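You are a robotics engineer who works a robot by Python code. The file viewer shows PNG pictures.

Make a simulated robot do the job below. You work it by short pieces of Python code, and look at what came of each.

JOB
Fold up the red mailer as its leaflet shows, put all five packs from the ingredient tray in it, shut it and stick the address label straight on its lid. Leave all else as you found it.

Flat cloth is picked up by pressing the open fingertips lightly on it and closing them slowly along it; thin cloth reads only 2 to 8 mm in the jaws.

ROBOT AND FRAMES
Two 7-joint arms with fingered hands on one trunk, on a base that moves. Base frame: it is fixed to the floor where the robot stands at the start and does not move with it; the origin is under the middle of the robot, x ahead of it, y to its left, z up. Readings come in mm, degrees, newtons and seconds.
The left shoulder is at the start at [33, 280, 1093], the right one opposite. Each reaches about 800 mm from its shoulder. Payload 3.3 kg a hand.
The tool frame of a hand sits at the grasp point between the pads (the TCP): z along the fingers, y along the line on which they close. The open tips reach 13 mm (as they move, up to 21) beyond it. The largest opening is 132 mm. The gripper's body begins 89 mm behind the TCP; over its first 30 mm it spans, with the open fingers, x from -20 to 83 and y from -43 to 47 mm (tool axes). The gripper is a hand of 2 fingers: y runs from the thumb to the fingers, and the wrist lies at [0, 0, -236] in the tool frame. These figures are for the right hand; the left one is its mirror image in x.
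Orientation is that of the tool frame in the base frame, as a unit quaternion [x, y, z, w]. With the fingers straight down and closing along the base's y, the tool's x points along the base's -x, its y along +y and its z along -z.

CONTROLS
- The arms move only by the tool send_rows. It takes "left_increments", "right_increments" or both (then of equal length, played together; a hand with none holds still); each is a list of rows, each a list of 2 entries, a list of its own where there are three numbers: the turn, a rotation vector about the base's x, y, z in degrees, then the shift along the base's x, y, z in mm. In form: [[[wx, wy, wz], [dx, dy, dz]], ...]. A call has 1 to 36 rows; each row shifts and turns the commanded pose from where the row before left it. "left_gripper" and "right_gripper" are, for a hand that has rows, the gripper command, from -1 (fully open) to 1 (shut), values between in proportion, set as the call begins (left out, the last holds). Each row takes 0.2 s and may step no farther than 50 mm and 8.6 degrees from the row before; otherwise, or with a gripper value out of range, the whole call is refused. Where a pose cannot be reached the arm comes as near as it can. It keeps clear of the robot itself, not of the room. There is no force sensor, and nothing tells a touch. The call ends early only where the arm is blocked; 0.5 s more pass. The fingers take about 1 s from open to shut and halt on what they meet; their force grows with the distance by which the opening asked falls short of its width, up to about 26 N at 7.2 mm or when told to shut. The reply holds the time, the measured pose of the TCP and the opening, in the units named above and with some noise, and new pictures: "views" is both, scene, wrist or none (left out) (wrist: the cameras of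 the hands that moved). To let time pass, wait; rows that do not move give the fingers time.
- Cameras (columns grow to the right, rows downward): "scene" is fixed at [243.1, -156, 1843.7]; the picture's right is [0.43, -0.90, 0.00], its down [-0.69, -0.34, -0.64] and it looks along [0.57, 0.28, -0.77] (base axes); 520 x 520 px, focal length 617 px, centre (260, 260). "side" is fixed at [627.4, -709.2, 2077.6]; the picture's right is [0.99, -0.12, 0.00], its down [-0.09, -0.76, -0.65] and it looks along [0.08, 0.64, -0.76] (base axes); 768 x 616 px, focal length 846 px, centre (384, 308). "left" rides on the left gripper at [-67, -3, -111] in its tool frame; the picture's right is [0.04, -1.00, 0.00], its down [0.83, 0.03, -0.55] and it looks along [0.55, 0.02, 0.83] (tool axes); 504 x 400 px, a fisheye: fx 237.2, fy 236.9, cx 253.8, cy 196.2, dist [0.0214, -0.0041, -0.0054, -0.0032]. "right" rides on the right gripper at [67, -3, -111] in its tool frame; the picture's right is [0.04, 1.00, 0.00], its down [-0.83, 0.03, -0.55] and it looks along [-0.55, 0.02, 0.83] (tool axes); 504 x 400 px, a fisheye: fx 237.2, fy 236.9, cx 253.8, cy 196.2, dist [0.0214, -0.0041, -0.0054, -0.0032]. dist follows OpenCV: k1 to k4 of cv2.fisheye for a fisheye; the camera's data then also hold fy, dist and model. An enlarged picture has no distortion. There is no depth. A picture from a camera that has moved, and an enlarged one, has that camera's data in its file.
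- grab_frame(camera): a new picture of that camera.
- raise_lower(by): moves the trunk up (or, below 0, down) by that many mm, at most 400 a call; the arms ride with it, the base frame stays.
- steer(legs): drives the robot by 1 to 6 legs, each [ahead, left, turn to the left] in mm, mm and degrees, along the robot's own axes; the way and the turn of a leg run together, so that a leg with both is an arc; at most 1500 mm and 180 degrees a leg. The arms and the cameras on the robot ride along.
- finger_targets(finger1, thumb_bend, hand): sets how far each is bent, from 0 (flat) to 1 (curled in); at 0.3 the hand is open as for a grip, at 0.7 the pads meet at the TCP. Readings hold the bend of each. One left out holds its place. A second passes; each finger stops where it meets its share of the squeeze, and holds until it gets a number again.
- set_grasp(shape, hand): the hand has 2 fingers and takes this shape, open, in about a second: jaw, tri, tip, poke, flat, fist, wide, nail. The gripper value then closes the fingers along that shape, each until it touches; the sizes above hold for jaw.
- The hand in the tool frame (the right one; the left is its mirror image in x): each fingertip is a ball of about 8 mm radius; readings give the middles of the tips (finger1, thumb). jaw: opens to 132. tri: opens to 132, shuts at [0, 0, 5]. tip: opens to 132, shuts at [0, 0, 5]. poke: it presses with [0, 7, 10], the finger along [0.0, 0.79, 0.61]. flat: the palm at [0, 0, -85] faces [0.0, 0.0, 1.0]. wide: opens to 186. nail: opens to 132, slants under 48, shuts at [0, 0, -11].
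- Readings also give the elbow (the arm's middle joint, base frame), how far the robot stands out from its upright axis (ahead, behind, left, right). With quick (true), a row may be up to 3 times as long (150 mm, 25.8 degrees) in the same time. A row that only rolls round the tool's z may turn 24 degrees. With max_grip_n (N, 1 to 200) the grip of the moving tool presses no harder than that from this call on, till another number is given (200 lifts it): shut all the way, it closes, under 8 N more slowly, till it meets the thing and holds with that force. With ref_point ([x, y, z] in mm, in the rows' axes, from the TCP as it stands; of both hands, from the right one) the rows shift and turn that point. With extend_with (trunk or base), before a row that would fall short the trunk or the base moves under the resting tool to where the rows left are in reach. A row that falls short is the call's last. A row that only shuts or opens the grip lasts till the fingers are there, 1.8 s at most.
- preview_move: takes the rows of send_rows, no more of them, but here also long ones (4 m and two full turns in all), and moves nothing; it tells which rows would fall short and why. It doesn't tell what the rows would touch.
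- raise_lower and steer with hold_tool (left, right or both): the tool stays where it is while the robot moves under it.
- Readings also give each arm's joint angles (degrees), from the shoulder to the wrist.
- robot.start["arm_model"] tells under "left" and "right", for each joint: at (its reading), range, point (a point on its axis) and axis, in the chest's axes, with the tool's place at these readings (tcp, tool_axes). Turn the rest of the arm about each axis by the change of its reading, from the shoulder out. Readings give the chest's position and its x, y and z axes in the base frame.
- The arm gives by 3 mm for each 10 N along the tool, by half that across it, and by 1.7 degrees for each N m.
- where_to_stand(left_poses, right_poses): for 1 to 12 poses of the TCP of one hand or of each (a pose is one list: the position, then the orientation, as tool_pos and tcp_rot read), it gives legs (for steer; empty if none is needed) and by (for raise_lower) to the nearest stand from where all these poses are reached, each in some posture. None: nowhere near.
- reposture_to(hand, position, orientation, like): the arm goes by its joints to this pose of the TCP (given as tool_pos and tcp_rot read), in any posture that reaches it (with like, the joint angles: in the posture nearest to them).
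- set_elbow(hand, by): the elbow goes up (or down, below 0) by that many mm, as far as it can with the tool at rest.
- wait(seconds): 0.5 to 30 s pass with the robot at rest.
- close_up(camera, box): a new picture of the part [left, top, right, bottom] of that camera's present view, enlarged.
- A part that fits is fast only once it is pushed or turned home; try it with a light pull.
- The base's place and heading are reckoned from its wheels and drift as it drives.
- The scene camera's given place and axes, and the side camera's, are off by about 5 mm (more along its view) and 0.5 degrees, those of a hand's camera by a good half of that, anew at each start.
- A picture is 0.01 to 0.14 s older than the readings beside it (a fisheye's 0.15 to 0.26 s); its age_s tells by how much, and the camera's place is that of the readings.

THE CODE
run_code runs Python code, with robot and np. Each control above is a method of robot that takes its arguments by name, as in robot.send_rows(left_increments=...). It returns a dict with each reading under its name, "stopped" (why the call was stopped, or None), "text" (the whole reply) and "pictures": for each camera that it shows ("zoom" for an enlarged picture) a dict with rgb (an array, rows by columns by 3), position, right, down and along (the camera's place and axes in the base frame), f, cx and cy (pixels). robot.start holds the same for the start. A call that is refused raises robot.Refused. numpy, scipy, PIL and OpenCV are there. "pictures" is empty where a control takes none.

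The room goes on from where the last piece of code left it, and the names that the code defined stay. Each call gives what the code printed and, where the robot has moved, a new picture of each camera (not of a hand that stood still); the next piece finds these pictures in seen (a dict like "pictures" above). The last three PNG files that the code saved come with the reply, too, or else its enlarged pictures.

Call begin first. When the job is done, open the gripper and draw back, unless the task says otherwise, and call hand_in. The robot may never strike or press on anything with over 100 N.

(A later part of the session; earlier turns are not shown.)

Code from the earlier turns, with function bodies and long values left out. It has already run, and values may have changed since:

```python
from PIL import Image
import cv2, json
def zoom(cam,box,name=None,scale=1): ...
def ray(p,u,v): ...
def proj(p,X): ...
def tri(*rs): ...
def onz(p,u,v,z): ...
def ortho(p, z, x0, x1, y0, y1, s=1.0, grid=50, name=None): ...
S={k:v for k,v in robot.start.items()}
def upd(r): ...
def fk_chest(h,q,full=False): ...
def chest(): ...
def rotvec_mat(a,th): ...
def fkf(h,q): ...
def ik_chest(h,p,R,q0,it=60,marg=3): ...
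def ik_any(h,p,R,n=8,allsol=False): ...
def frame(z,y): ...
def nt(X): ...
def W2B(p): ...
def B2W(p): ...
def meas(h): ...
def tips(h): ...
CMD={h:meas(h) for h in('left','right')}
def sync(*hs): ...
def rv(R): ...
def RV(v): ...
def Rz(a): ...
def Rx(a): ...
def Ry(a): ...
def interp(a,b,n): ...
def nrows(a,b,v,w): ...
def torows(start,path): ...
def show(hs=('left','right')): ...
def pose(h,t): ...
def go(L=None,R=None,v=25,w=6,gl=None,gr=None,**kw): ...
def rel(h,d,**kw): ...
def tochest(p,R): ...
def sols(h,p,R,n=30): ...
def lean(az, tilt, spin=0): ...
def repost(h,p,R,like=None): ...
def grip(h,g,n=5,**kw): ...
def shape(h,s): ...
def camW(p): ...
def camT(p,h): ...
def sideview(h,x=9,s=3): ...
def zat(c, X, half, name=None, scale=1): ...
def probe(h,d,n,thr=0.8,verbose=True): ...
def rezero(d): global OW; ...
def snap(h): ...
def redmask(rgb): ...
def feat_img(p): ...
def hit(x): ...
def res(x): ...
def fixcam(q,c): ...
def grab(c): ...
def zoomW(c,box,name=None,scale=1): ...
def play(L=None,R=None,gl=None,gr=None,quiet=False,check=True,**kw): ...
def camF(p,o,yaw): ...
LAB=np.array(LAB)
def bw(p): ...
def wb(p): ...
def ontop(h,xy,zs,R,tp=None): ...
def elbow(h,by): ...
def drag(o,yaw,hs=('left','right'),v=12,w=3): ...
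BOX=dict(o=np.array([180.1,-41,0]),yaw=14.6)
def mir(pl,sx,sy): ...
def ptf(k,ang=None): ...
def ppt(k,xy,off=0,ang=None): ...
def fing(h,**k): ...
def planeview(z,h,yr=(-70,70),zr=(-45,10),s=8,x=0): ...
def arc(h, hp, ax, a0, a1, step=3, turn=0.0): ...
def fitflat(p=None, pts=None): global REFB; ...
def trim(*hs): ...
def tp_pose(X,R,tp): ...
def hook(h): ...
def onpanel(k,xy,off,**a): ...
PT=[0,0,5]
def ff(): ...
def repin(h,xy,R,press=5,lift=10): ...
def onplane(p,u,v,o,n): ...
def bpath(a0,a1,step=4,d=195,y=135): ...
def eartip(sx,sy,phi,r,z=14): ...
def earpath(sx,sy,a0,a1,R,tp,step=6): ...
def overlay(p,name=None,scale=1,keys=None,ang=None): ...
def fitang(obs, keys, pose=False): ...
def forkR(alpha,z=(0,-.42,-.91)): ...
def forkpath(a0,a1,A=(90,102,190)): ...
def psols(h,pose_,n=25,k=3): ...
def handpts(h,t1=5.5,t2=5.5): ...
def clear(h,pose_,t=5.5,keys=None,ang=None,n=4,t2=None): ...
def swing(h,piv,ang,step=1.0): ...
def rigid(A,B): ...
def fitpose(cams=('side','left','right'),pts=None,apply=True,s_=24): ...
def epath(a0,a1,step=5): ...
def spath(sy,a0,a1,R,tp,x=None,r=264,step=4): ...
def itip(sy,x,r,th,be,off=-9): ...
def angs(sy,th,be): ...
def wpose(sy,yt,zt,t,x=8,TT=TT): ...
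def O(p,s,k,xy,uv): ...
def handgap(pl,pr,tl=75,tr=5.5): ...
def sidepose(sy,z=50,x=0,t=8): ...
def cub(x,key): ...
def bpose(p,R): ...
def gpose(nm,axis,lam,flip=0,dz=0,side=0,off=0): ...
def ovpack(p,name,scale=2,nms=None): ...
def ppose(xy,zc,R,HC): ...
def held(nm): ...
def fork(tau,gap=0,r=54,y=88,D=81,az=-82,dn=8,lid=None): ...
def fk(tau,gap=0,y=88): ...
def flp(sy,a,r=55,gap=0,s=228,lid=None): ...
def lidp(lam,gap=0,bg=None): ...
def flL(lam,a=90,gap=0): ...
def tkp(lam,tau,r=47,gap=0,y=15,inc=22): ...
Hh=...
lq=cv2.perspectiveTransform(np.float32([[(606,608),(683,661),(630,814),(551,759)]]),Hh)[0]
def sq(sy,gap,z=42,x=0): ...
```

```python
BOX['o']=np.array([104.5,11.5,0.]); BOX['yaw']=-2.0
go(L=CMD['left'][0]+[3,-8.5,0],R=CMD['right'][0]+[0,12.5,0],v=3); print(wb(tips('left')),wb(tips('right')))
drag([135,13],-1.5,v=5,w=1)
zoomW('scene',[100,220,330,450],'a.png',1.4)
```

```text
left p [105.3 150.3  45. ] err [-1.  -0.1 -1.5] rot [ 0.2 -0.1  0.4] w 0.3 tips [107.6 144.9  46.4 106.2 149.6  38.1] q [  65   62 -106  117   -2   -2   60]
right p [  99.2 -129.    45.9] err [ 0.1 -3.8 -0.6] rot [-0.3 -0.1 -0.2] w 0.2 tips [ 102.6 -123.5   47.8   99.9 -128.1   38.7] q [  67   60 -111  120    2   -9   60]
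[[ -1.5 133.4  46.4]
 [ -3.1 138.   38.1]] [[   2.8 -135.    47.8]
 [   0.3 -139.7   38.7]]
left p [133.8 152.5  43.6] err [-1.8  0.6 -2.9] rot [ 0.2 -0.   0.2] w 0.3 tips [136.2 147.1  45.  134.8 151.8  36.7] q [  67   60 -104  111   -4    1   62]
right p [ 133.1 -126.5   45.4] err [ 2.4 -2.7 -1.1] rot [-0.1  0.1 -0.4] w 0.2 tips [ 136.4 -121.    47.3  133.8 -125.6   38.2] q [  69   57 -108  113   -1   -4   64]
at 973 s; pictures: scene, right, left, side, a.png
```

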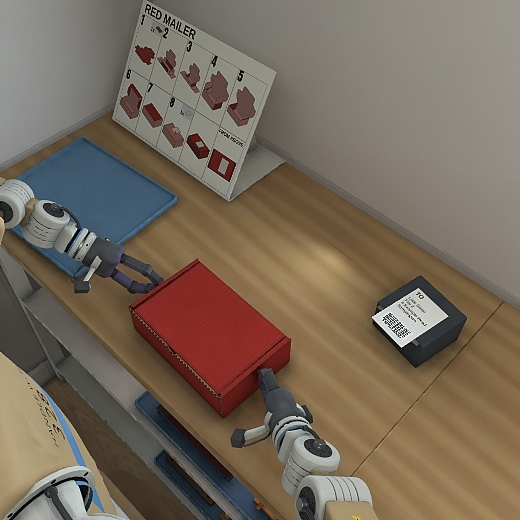

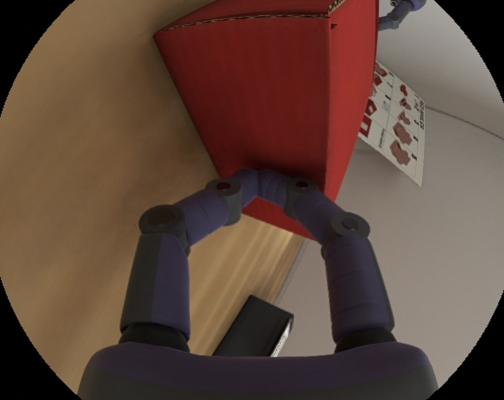

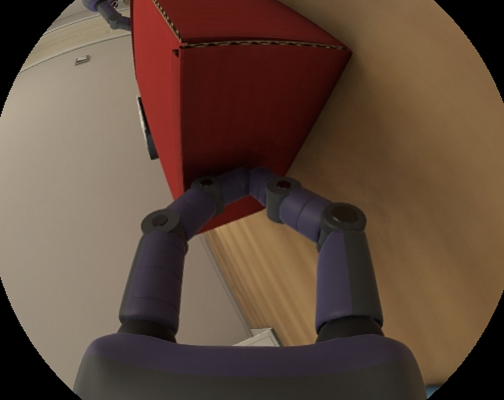

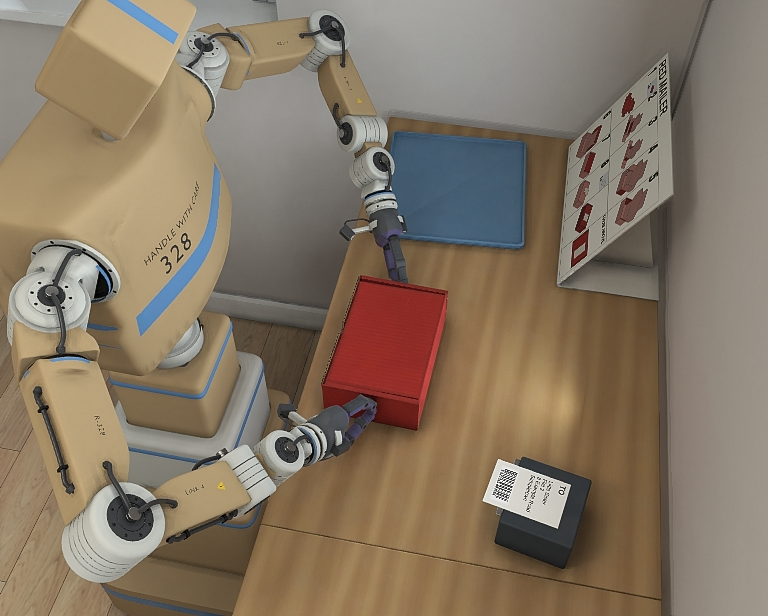

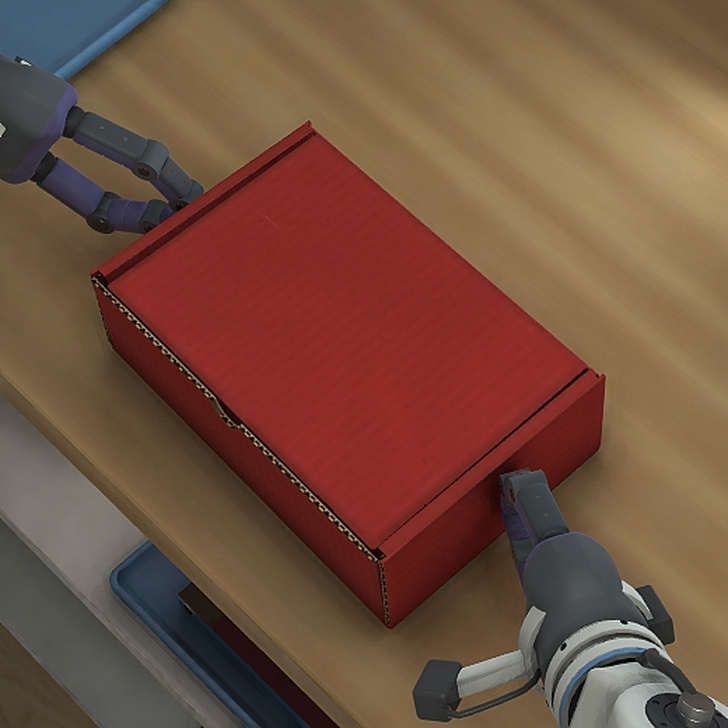

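```python
drag([228,15],0,v=8,w=1)
go(L=CMD['left'][0]+[-5,25,5],R=CMD['right'][0]+[-5,-25,5],v=8,quiet=True)
go(L=CMD['left'][0]+[-20,20,90],R=CMD['right'][0]+[-50,-30,70],v=20,quiet=True)
vC=zoomW('scene',[150,190,370,410]); overlay(vC,'a.png',2,keys=['lid','F','sR','sL'])
vS=zoomW('side',[360,270,520,450]); overlay(vS,'b.png',1.6,keys=['lid','F','sR','sL'])
```

```text
left p [223.6 153.3  44. ] err [-1.3 -0.6 -2.5] rot [-0.1  0.2  0.2] w 0.3 tips [226.2 148.   45.4 224.6 152.6  37.1] q [  70   49 -101   90   -7   11   67]
right p [ 227.  -124.    44.6] err [-0.3 -2.2 -1.9] rot [ 0.2  0.2 -0.1] w 0.2 tips [ 230.2 -118.4   46.5  227.7 -123.1   37.4] q [  73   45 -105   89   -6   11   69]
at 978 s; pictures: scene, right, left, side, a.png, b.png
```

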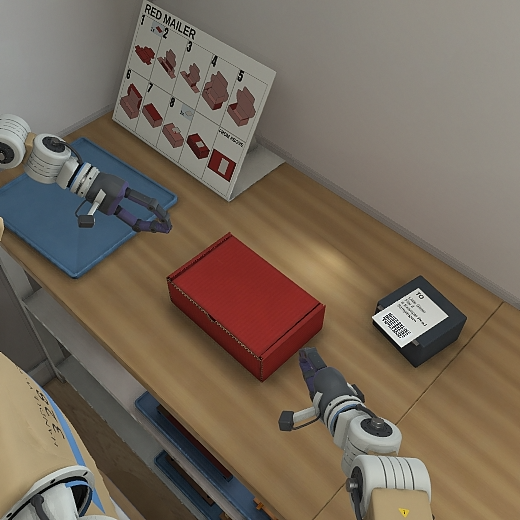

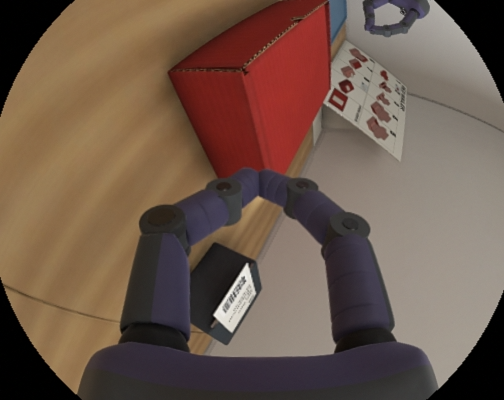

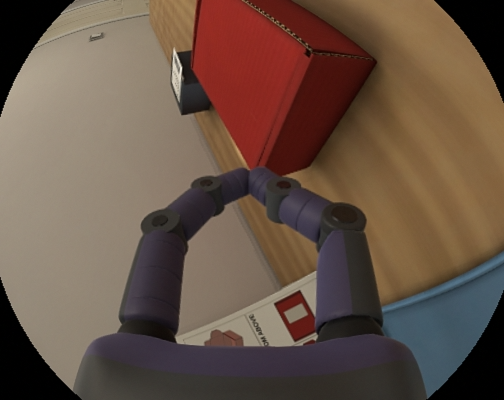

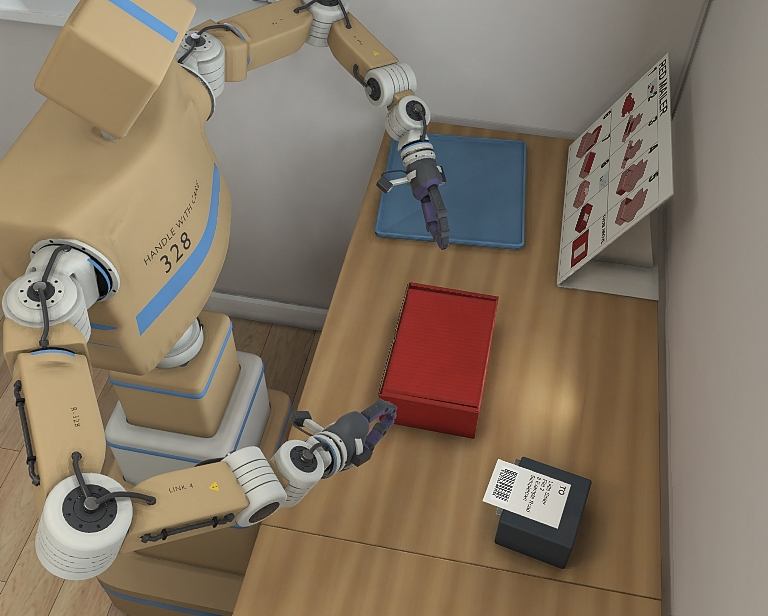

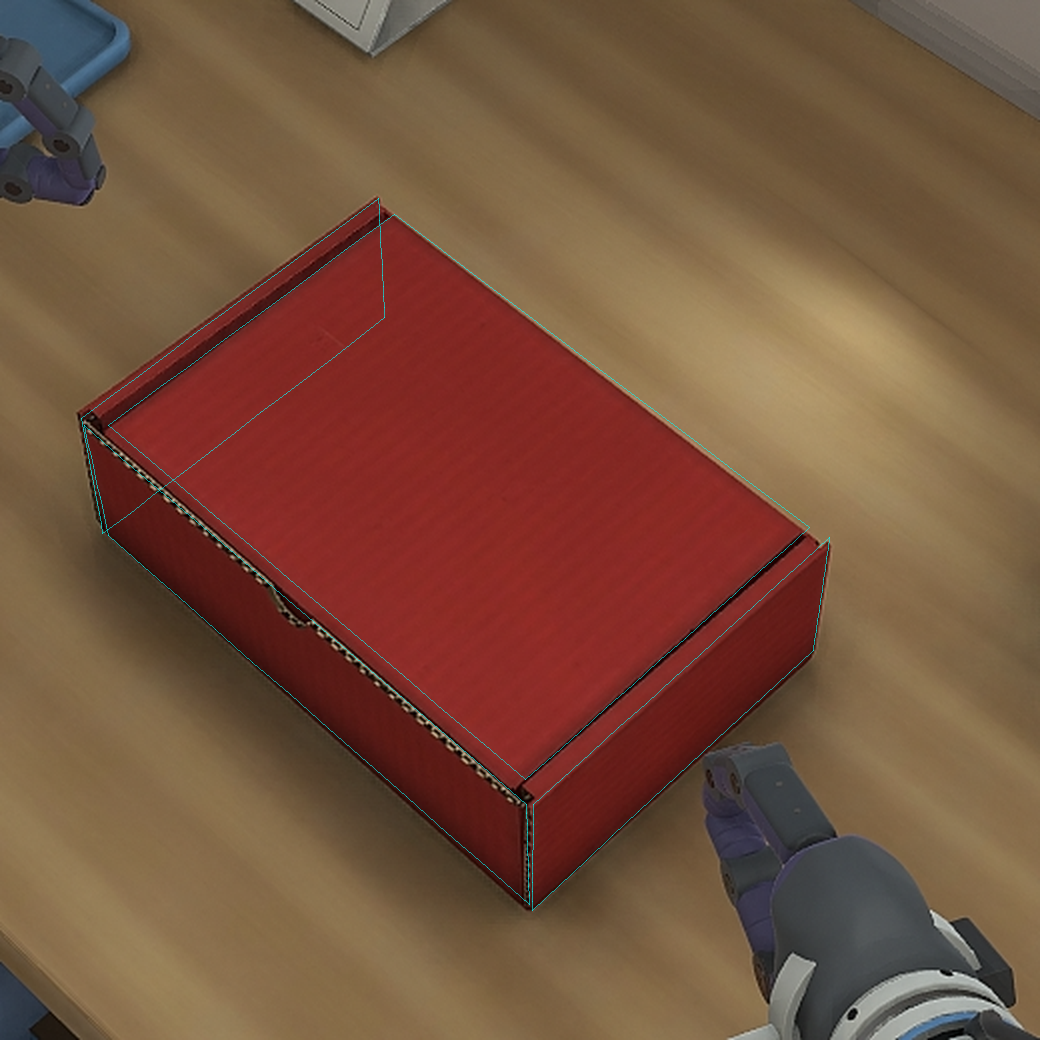

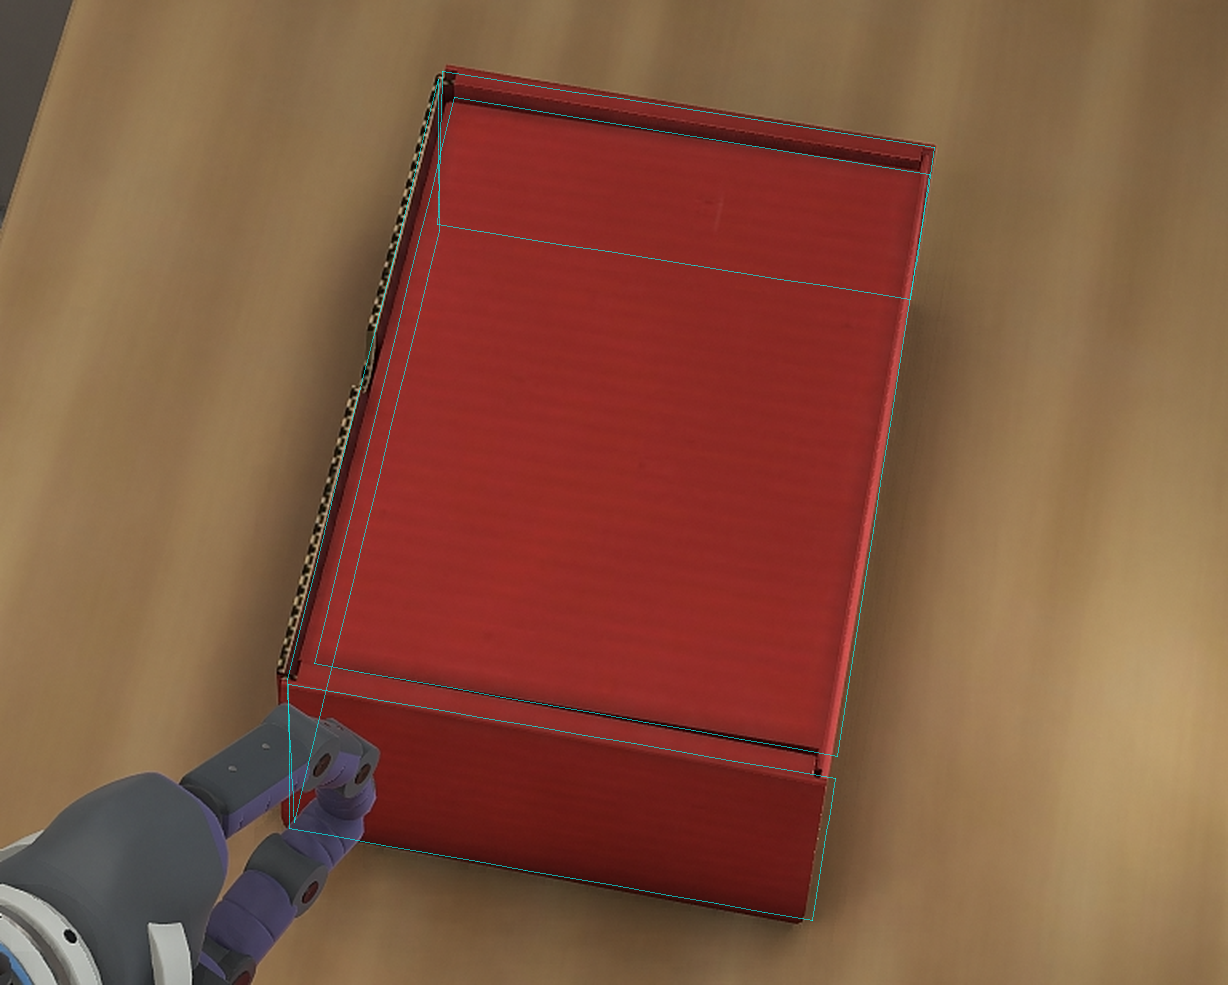

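```python
def tri2(*obs):
    A=np.zeros((3,3));b=np.zeros(3); rs=[]
    for p,s,uv in obs:
        o,d=ray(p,uv[0]/s,uv[1]/s); d=d/np.linalg.norm(d); M=np.eye(3)-np.outer(d,d); A+=M;b+=M@o; rs.append((o,d))
    X=np.linalg.solve(A,b); return X,max(np.linalg.norm(np.cross(X-o,d)) for o,d in rs)
cs=[tri2((vC,2,a),(vS,1.6,b)) for a,b in(((378,198),(935,146)),((830,540),(826,778)),((533,804),(279,681)),((79,412),(447,65)))]
print(cs); C4=np.array([c[0] for c in cs])
ey=(C4[0]+C4[3]-C4[1]-C4[2]); ex=(C4[0]+C4[1]-C4[2]-C4[3])
yw=(np.degrees(np.arctan2(-ey[0],ey[1]))*250+np.degrees(np.arctan2(ex[1],ex[0]))*160)/410
print(C4.mean(0),np.degrees(np.arctan2(-ey[0],ey[1])),np.degrees(np.arctan2(ex[1],ex[0])))
BOX['o']=np.array([*C4.mean(0)[:2],0.]); BOX['yaw']=yw
print(tri2((vC,2,(106,428)),(vS,1.6,(452,101))))
print(LAB)
LB=np.array(LAB); ln=(LB[0]+LB[1])/2; lf=(LB[2]+LB[3])/2; ld=(lf-ln)/np.linalg.norm(lf-ln); laz=np.degrees(np.arctan2(ld[1],ld[0])); print(ln,lf,laz)
RK=frame(Rz(laz+18)@np.array([1.,0,0]),[0,0,-1])
pk=tp_pose(ln+ld*11,RK,PT); psols('right',pk,k=4)
```

```text
[(array([308.9, 138.9,  79.6]), np.float64(0.0952440535346837)), (array([ 306.3, -110.6,   82.4]), np.float64(0.17134947553784663)), (array([ 144.7, -110.5,   84.4]), np.float64(0.47931613230290004)), (array([147.9, 140.9,  80.6]), np.float64(0.04440846265043282))]
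[227.   14.7  81.7] -0.6534480344124439 -0.35211434238920963
(array([151.8, 129.8,  76.2]), np.float64(0.3127076514748287))
[[ 346.5 -184.8   75.6]
 [ 332.5 -259.2   75. ]
 [ 444.4 -280.8   75.2]
 [ 458.5 -206.3   75.2]]
[ 339.5 -222.    75.3] [ 451.4 -243.6   75.2] -10.89945243384875
[(41, [35, 27, -71, 71, 43, -13, -131], [-92, -385, 162]), (36, [41, 28, -84, 70, 48, -18, -124], [-76, -390, 177]), (33, [45, 28, -91, 69, 51, -21, -120], [-66, -392, 187]), (29, [51, 28, -104, 68, 55, -27, -113], [-51, -391, 203])]
at 978 s; pictures: none, as the robot has not moved
```

```python
RK=frame(Rz(laz+18)@Ry(4)@np.array([1.,0,0]),[0,0,1]); print(RK[:,2])
pk=tp_pose(ln+ld*12,RK,PT)
go(R=(pk[0]-RK[:,2]*110+[0,-15,55],frame(Rz(laz+30)@Ry(15)@np.array([1.,0,0]),[0,0,1])),gr=0.5,v=20,w=5)
go(R=(pk[0]-RK[:,2]*45,RK),v=12); print(tips('right'), B2W(np.array(S['right_elbow'])))
vR=grab('right'); Image.fromarray(vR['rgb']).resize((1008,800),Image.LANCZOS).save('a.png')
vRz=zat('right',ln+ld*25,55,'b.png',2)
vS=zoomW('side',[280,400,600,600],'c.png',1.5)
```

```text
[ 1.   0.1 -0.1]
right p [ 238.9 -253.   139.1] err [1.5 0.4 0.8] rot [0.  0.3 0.3] w 32.9 tips [ 249.  -250.2  161.4  236.5 -254.2  114.4] q [  65   64 -105  120   30  -34   66]
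right p [ 304.6 -230.9   76.3] err [ 2.8 -0.5 -2.5] rot [0.  0.3 0.1] w 32.9 tips [ 310.6 -230.8  100.2  306.7 -230.9   51.6] q [  49   37 -103   86   58  -32   57]
[[ 310.6 -230.8  100.2]
 [ 306.7 -230.9   51.6]] [ -71.5 -430.5  209.1]
at 983 s; pictures: scene, right, side, a.png, b.png, c.png
```

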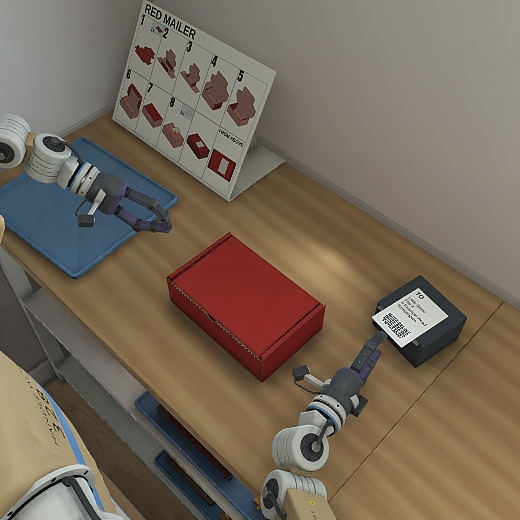

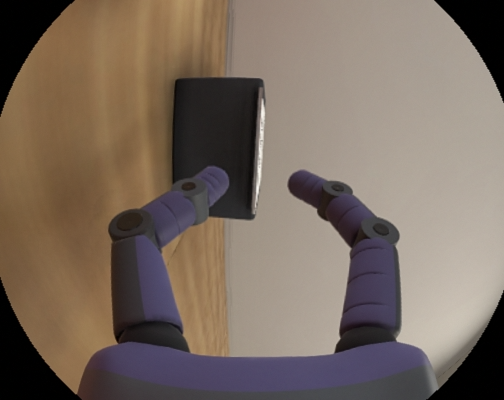

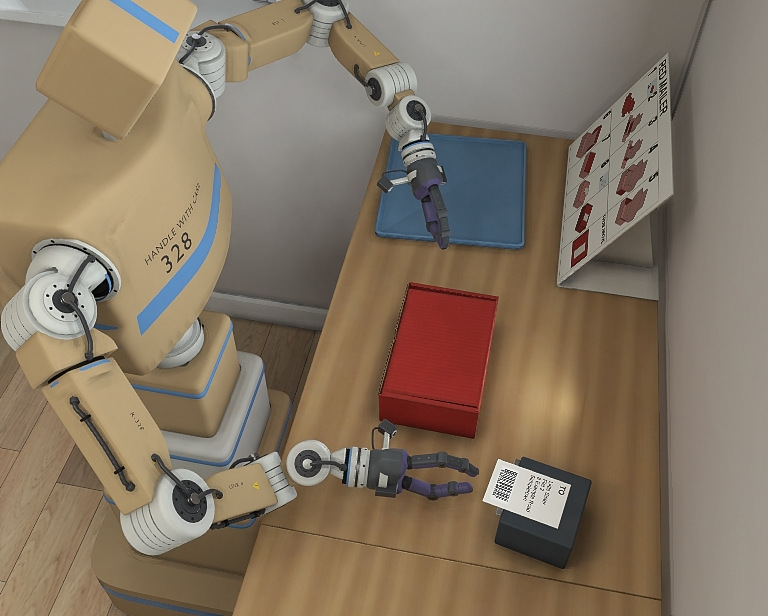

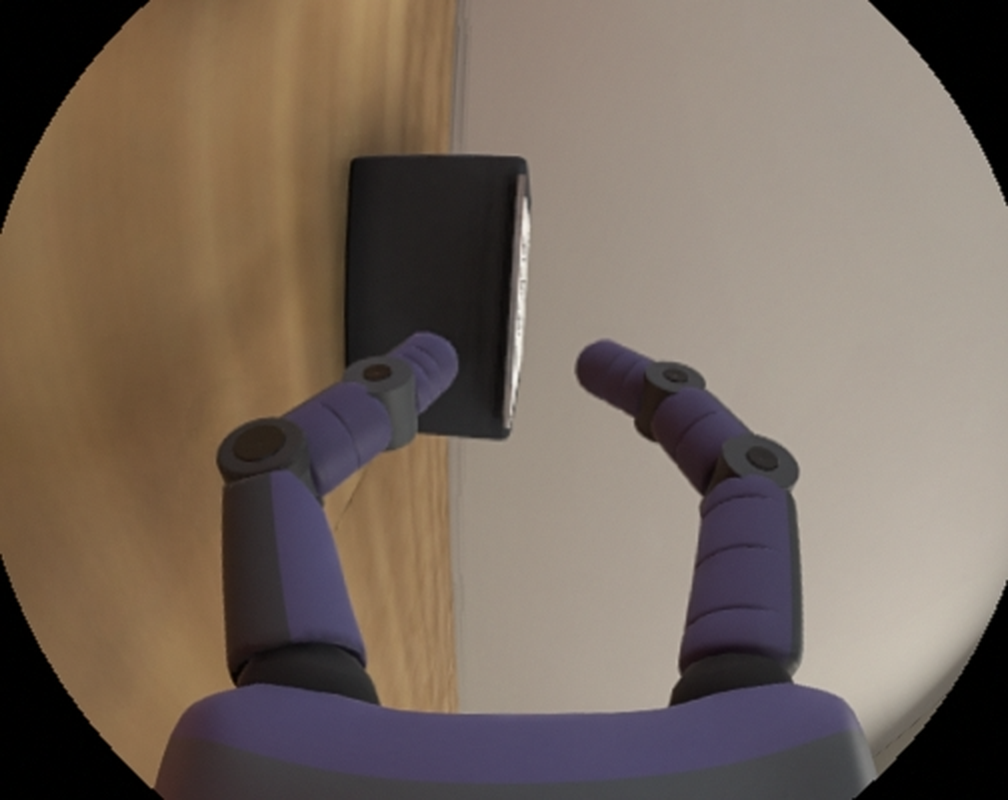

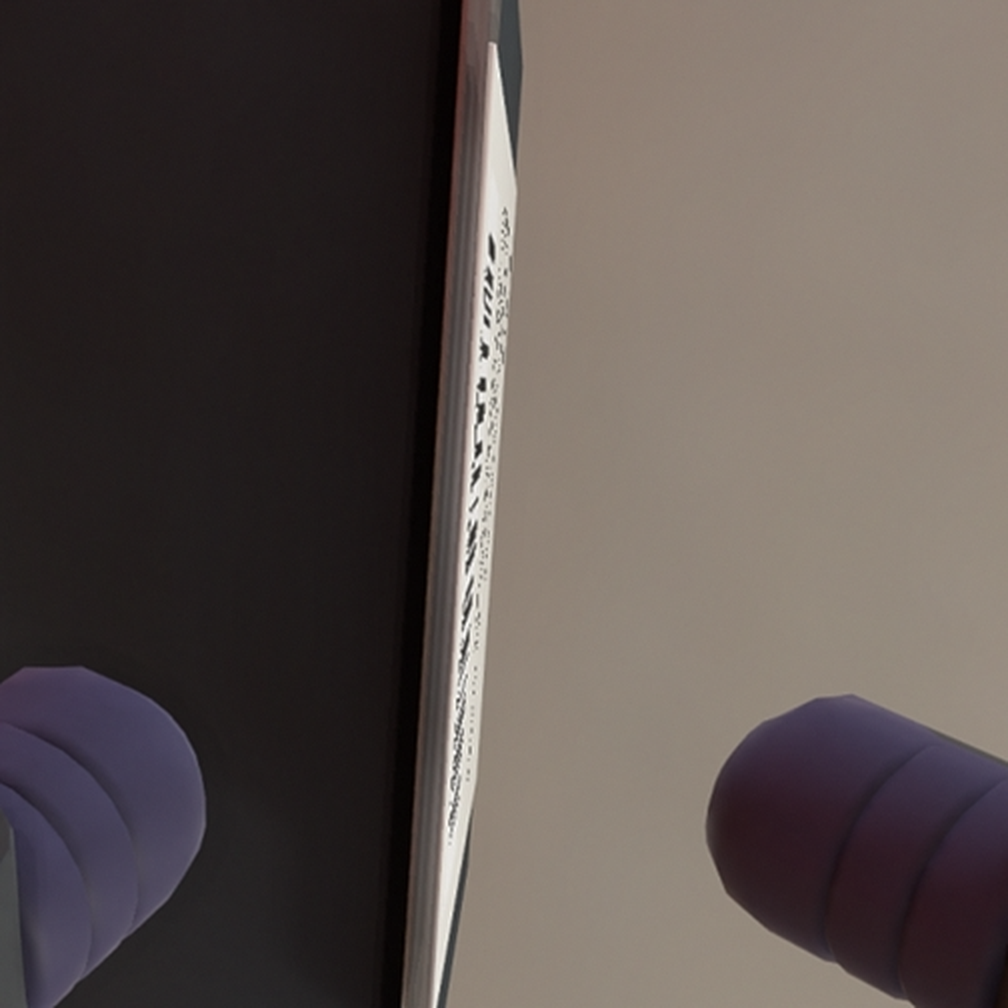

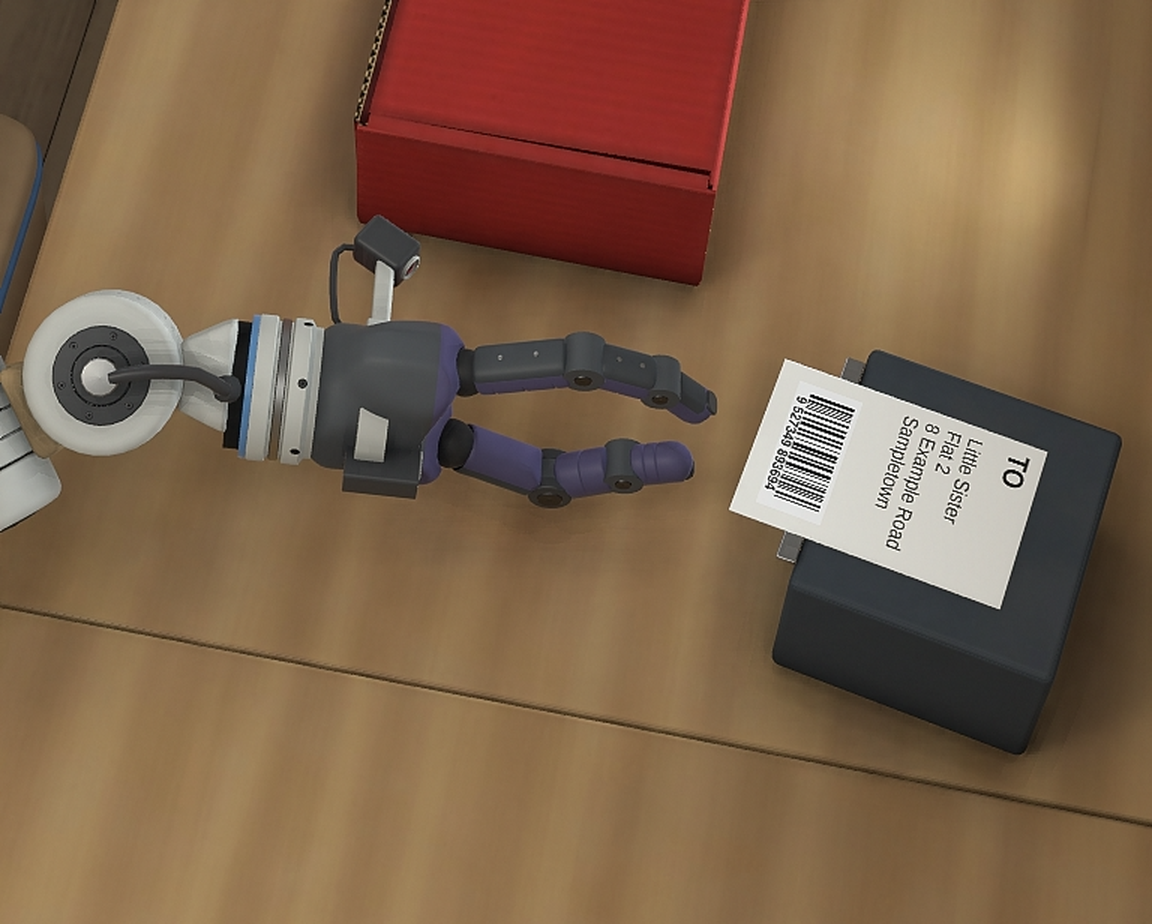

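```python
X,e=tri2((vRz,2,(492,43)),(vS,1.5,(729,511))); print(X,e)
tgt=ln+ld*11.5; tgt[2]=X[2]
go(R=(CMD['right'][0]+(tgt-tips('right').mean(0))*0.8,RK),v=8); print(tips('right').mean(0)-tgt)
go(R=(CMD['right'][0]+(tgt-tips('right').mean(0)),RK),v=3); print(tips('right').mean(0)-tgt)
zoomW('side',[440,420,600,580],'a.png',1.2)
```

```text
[ 335.  -213.5   57.7] 32.82055906764962
right p [ 337.9 -226.2   62.5] err [ 2.3 -1.1 -1.7] rot [0.  0.3 0.1] w 32.9 tips [ 343.9 -226.1   86.4  340.  -226.2   37.8] q [  50   32 -100   75   51  -29   64]
[-8.9 -1.9  4.4]
right p [ 346.7 -224.6   60.3] err [ 2.3 -1.3  0.5] rot [0.  0.3 0.1] w 32.9 tips [ 352.7 -224.4   84.2  348.8 -224.6   35.6] q [ 50  30 -99  72  49 -28  66]
[-0.  -0.3  2.2]
at 986 s; pictures: scene, right, side, a.png
```

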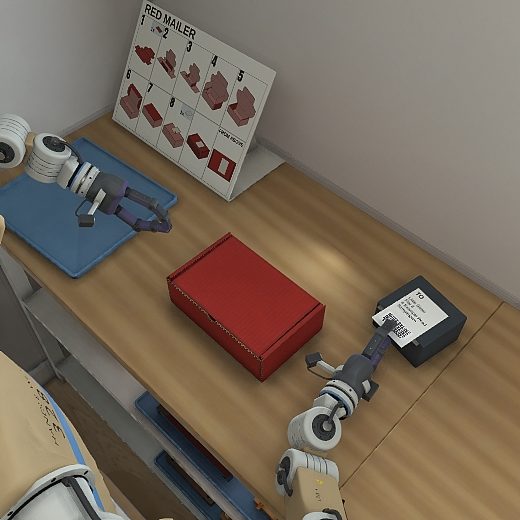

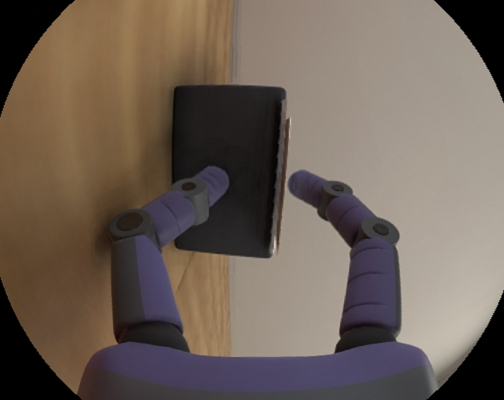

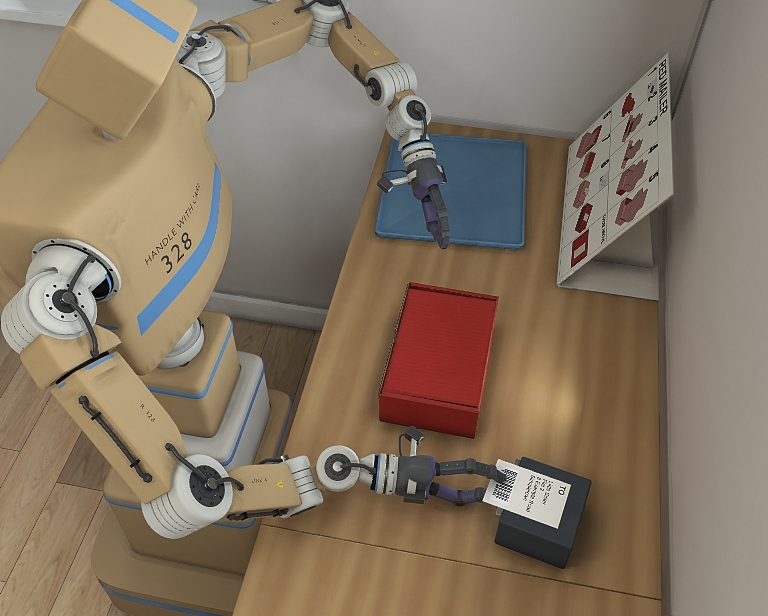

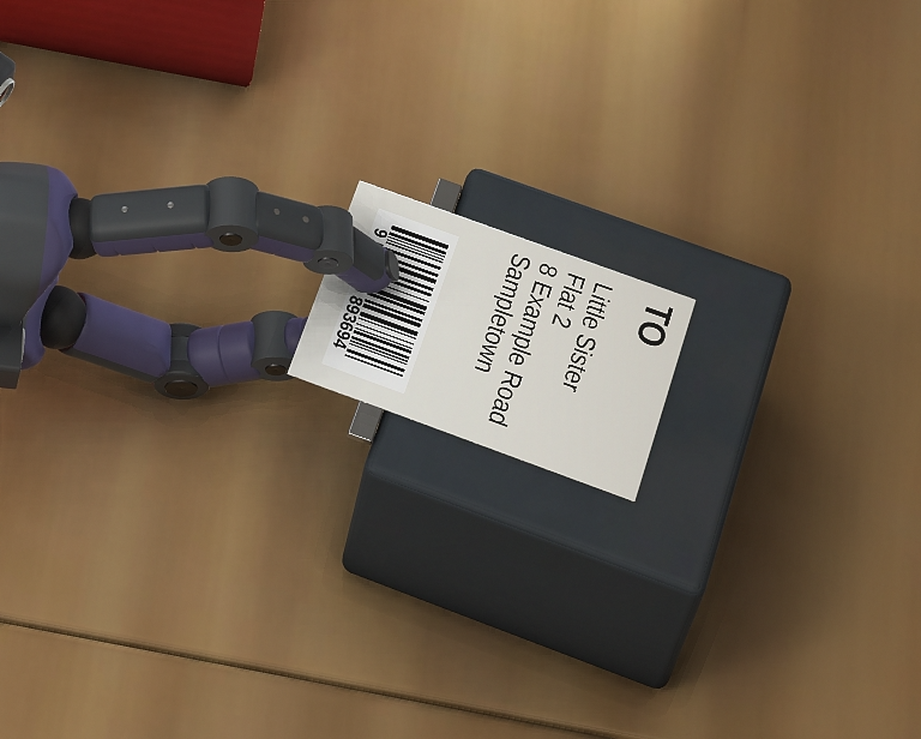

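```python
X,e=tri2((vRz,2,(492,43)),(vS,1.5,(785,359))); print(X,e)
assert e<2 and 72<X[2]<79
tgt[2]=X[2]
go(R=(CMD['right'][0]+(tgt-tips('right').mean(0)),RK),v=4); print(tips('right').mean(0)-tgt)
grip('right',0.8,4,max_grip_n=15); print(tips('right'),tgt)
zat('right',tgt,30,'a.png',1.6)
```

```text
[ 346.6 -184.3   73.1] 0.8203814918098796
right p [ 345.2 -222.6   74.9] err [0.8 0.3 1.8] rot [0.  0.3 0.1] w 32.9 tips [ 351.3 -222.5   98.8  347.3 -222.6   50.2] q [ 51  32 -98  76  49 -30  64]
[-1.5  1.6  1.4]
right p [ 345.2 -222.6   74.8] err [0.8 0.3 1.7] rot [0.  0.3 0.1] w 12.7 tips [ 350.8 -221.7   88.7  349.  -222.8   60.2] q [ 51  32 -98  76  49 -30  64]
[[ 350.8 -221.7   88.7]
 [ 349.  -222.8   60.2]] [ 350.8 -224.2   73.1]
at 989 s; pictures: scene, right, side, a.png
```

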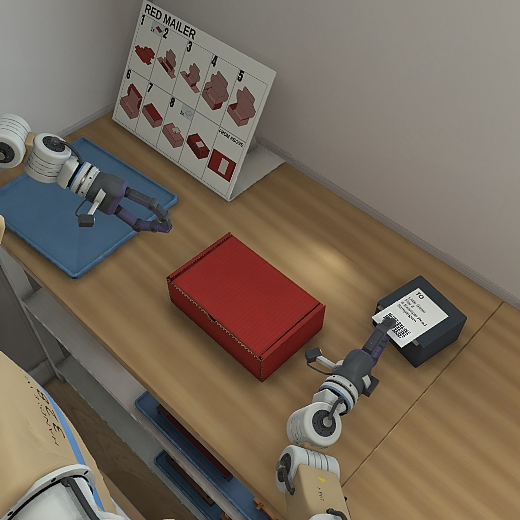

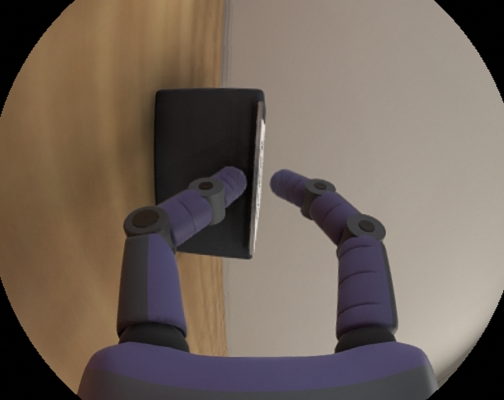

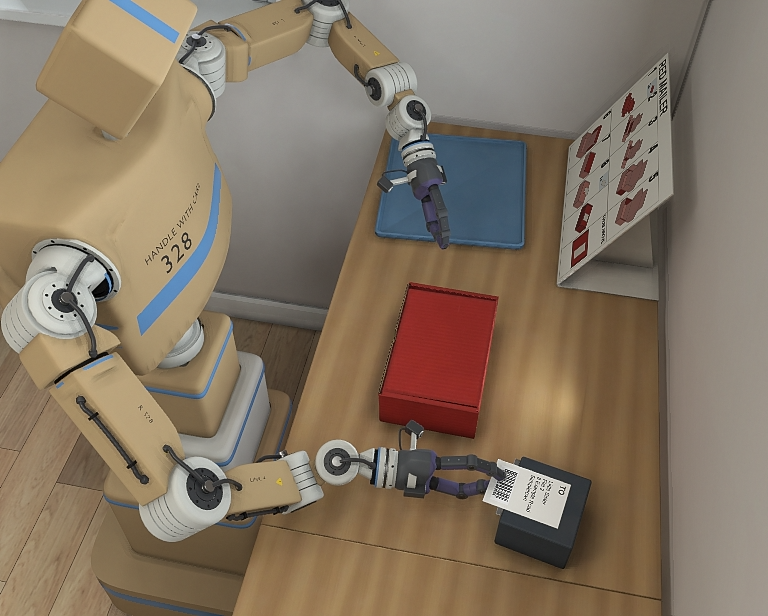

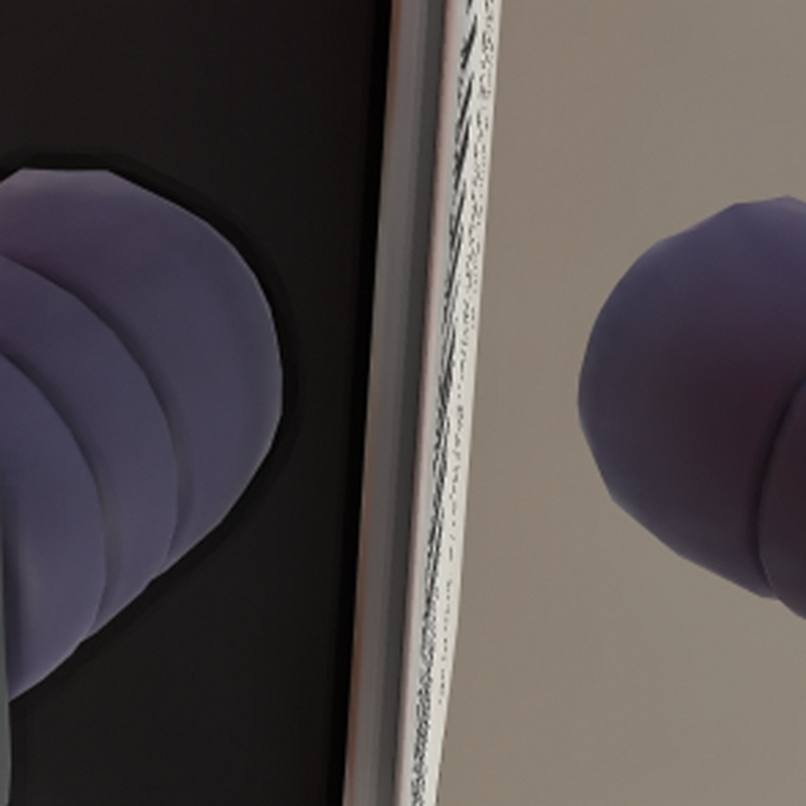

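```python
grip('right',1,7,max_grip_n=20); print(tips('right'),S['right_fingertips'])
vS0=zoomW('side',[440,420,600,580],'a.png',1.2)
go(R=CMD['right'][0]-ld*10+[0,0,10],v=2)
vS1=zoomW('side',[440,420,600,580],'b.png',1.2)
zat('right',tgt+ld*25,60,'c.png',1.6)
```

```text
right p [ 345.6 -222.3   75.4] err [1.2 0.6 2.3] rot [-0.   0.2  0.1] w 0.1 tips [ 351.  -221.6   80.4  348.9 -222.    69.1] q [ 51  32 -98  76  49 -30  64]
[[ 351.  -221.6   80.4]
 [ 348.9 -222.    69.1]] [[0.0, 5.4, 5.0], [-0.1, -6.0, 3.7]]
right p [ 336.  -221.8   83.4] err [ 1.4 -0.7  0.3] rot [-0.1  0.3  0. ] w 0.1 tips [ 340.5 -221.6   88.5  339.2 -221.5   77.1] q [  52   34 -101   81   51  -32   62]
at 992 s; pictures: scene, right, side, a.png, b.png, c.png
```

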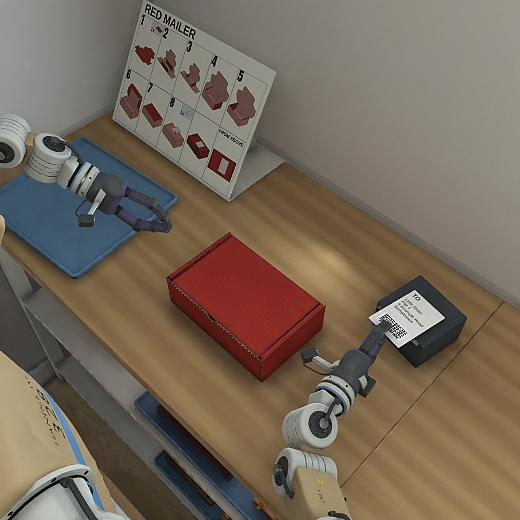

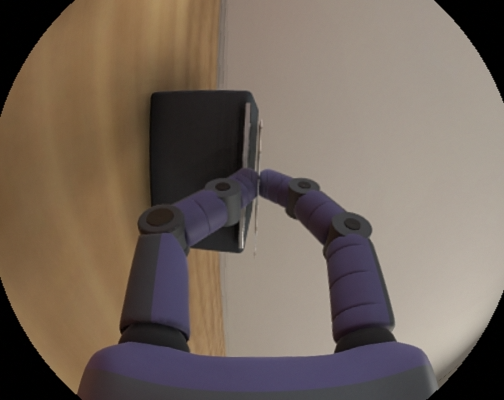

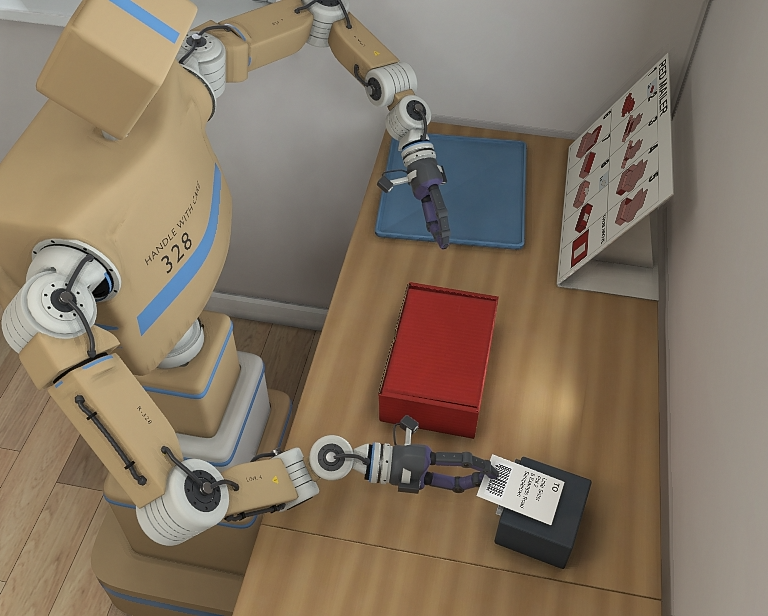

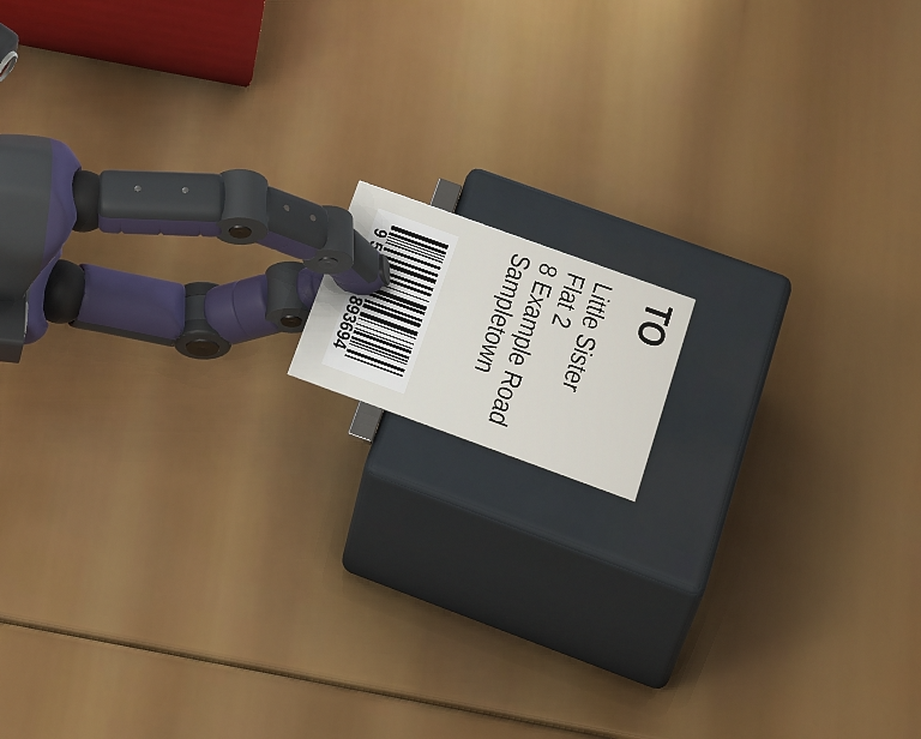

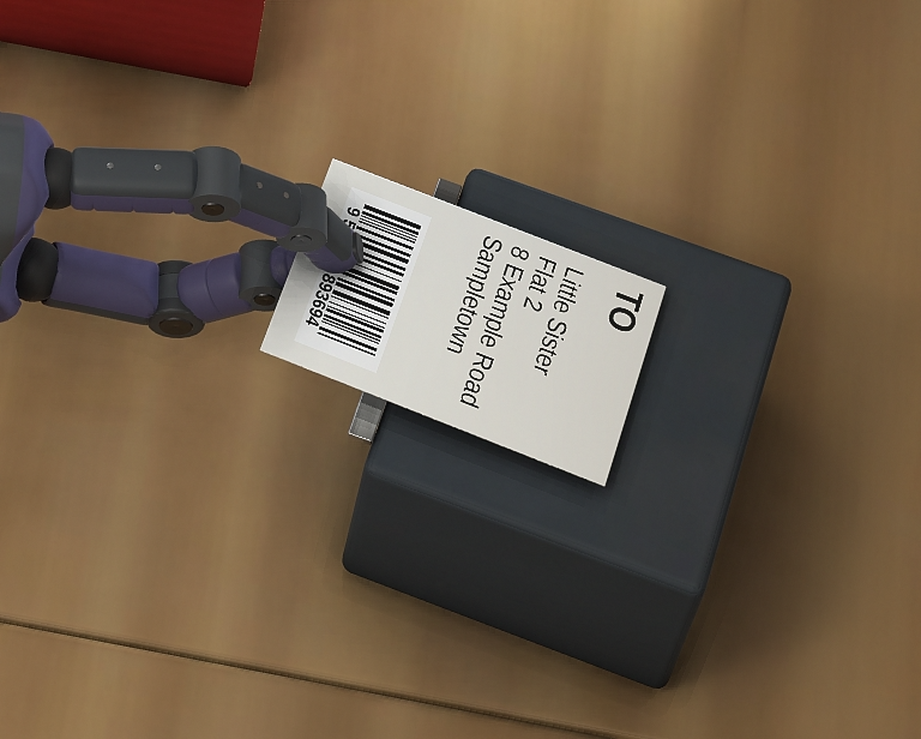

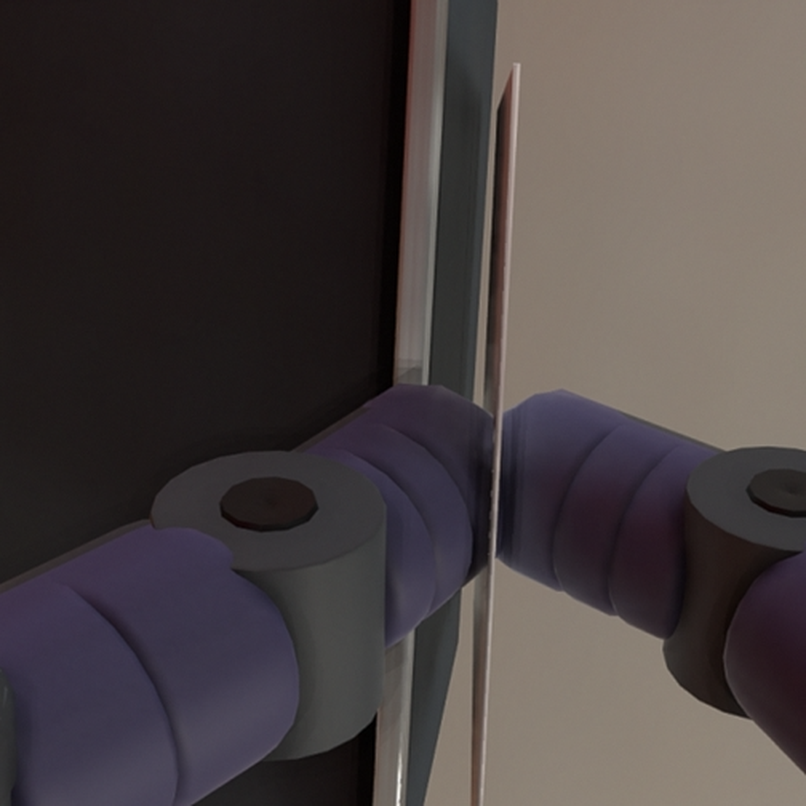

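```python
go(R=CMD['right'][0]-ld*20+[0,0,40],v=8,quiet=True)
go(R=CMD['right'][0]-ld*60+[0,0,50],v=12,quiet=True)
RH1=Rz(BOX['yaw'])@Ry(10)@Rz(-laz)@RK
go(R=tp_pose(bw([-48,-20,160]),RH1,PT),v=14,w=3)
vS=zoomW('side',[390,290,500,400],'a.png',1.5)
vC=zoomW('scene',[180,230,310,360],'b.png',2)
```

```text
right p [175.5  -8.3 161.4] err [ 1.4 -1.9  0.2] rot [-0.3  0.1 -0.2] w 0.1 tips [181.4  -6.6 165.4 177.5  -7.4 154.7] q [ 22   2 -72 117  69 -46 -17]
at 999 s; pictures: scene, right, side, a.png, b.png
```

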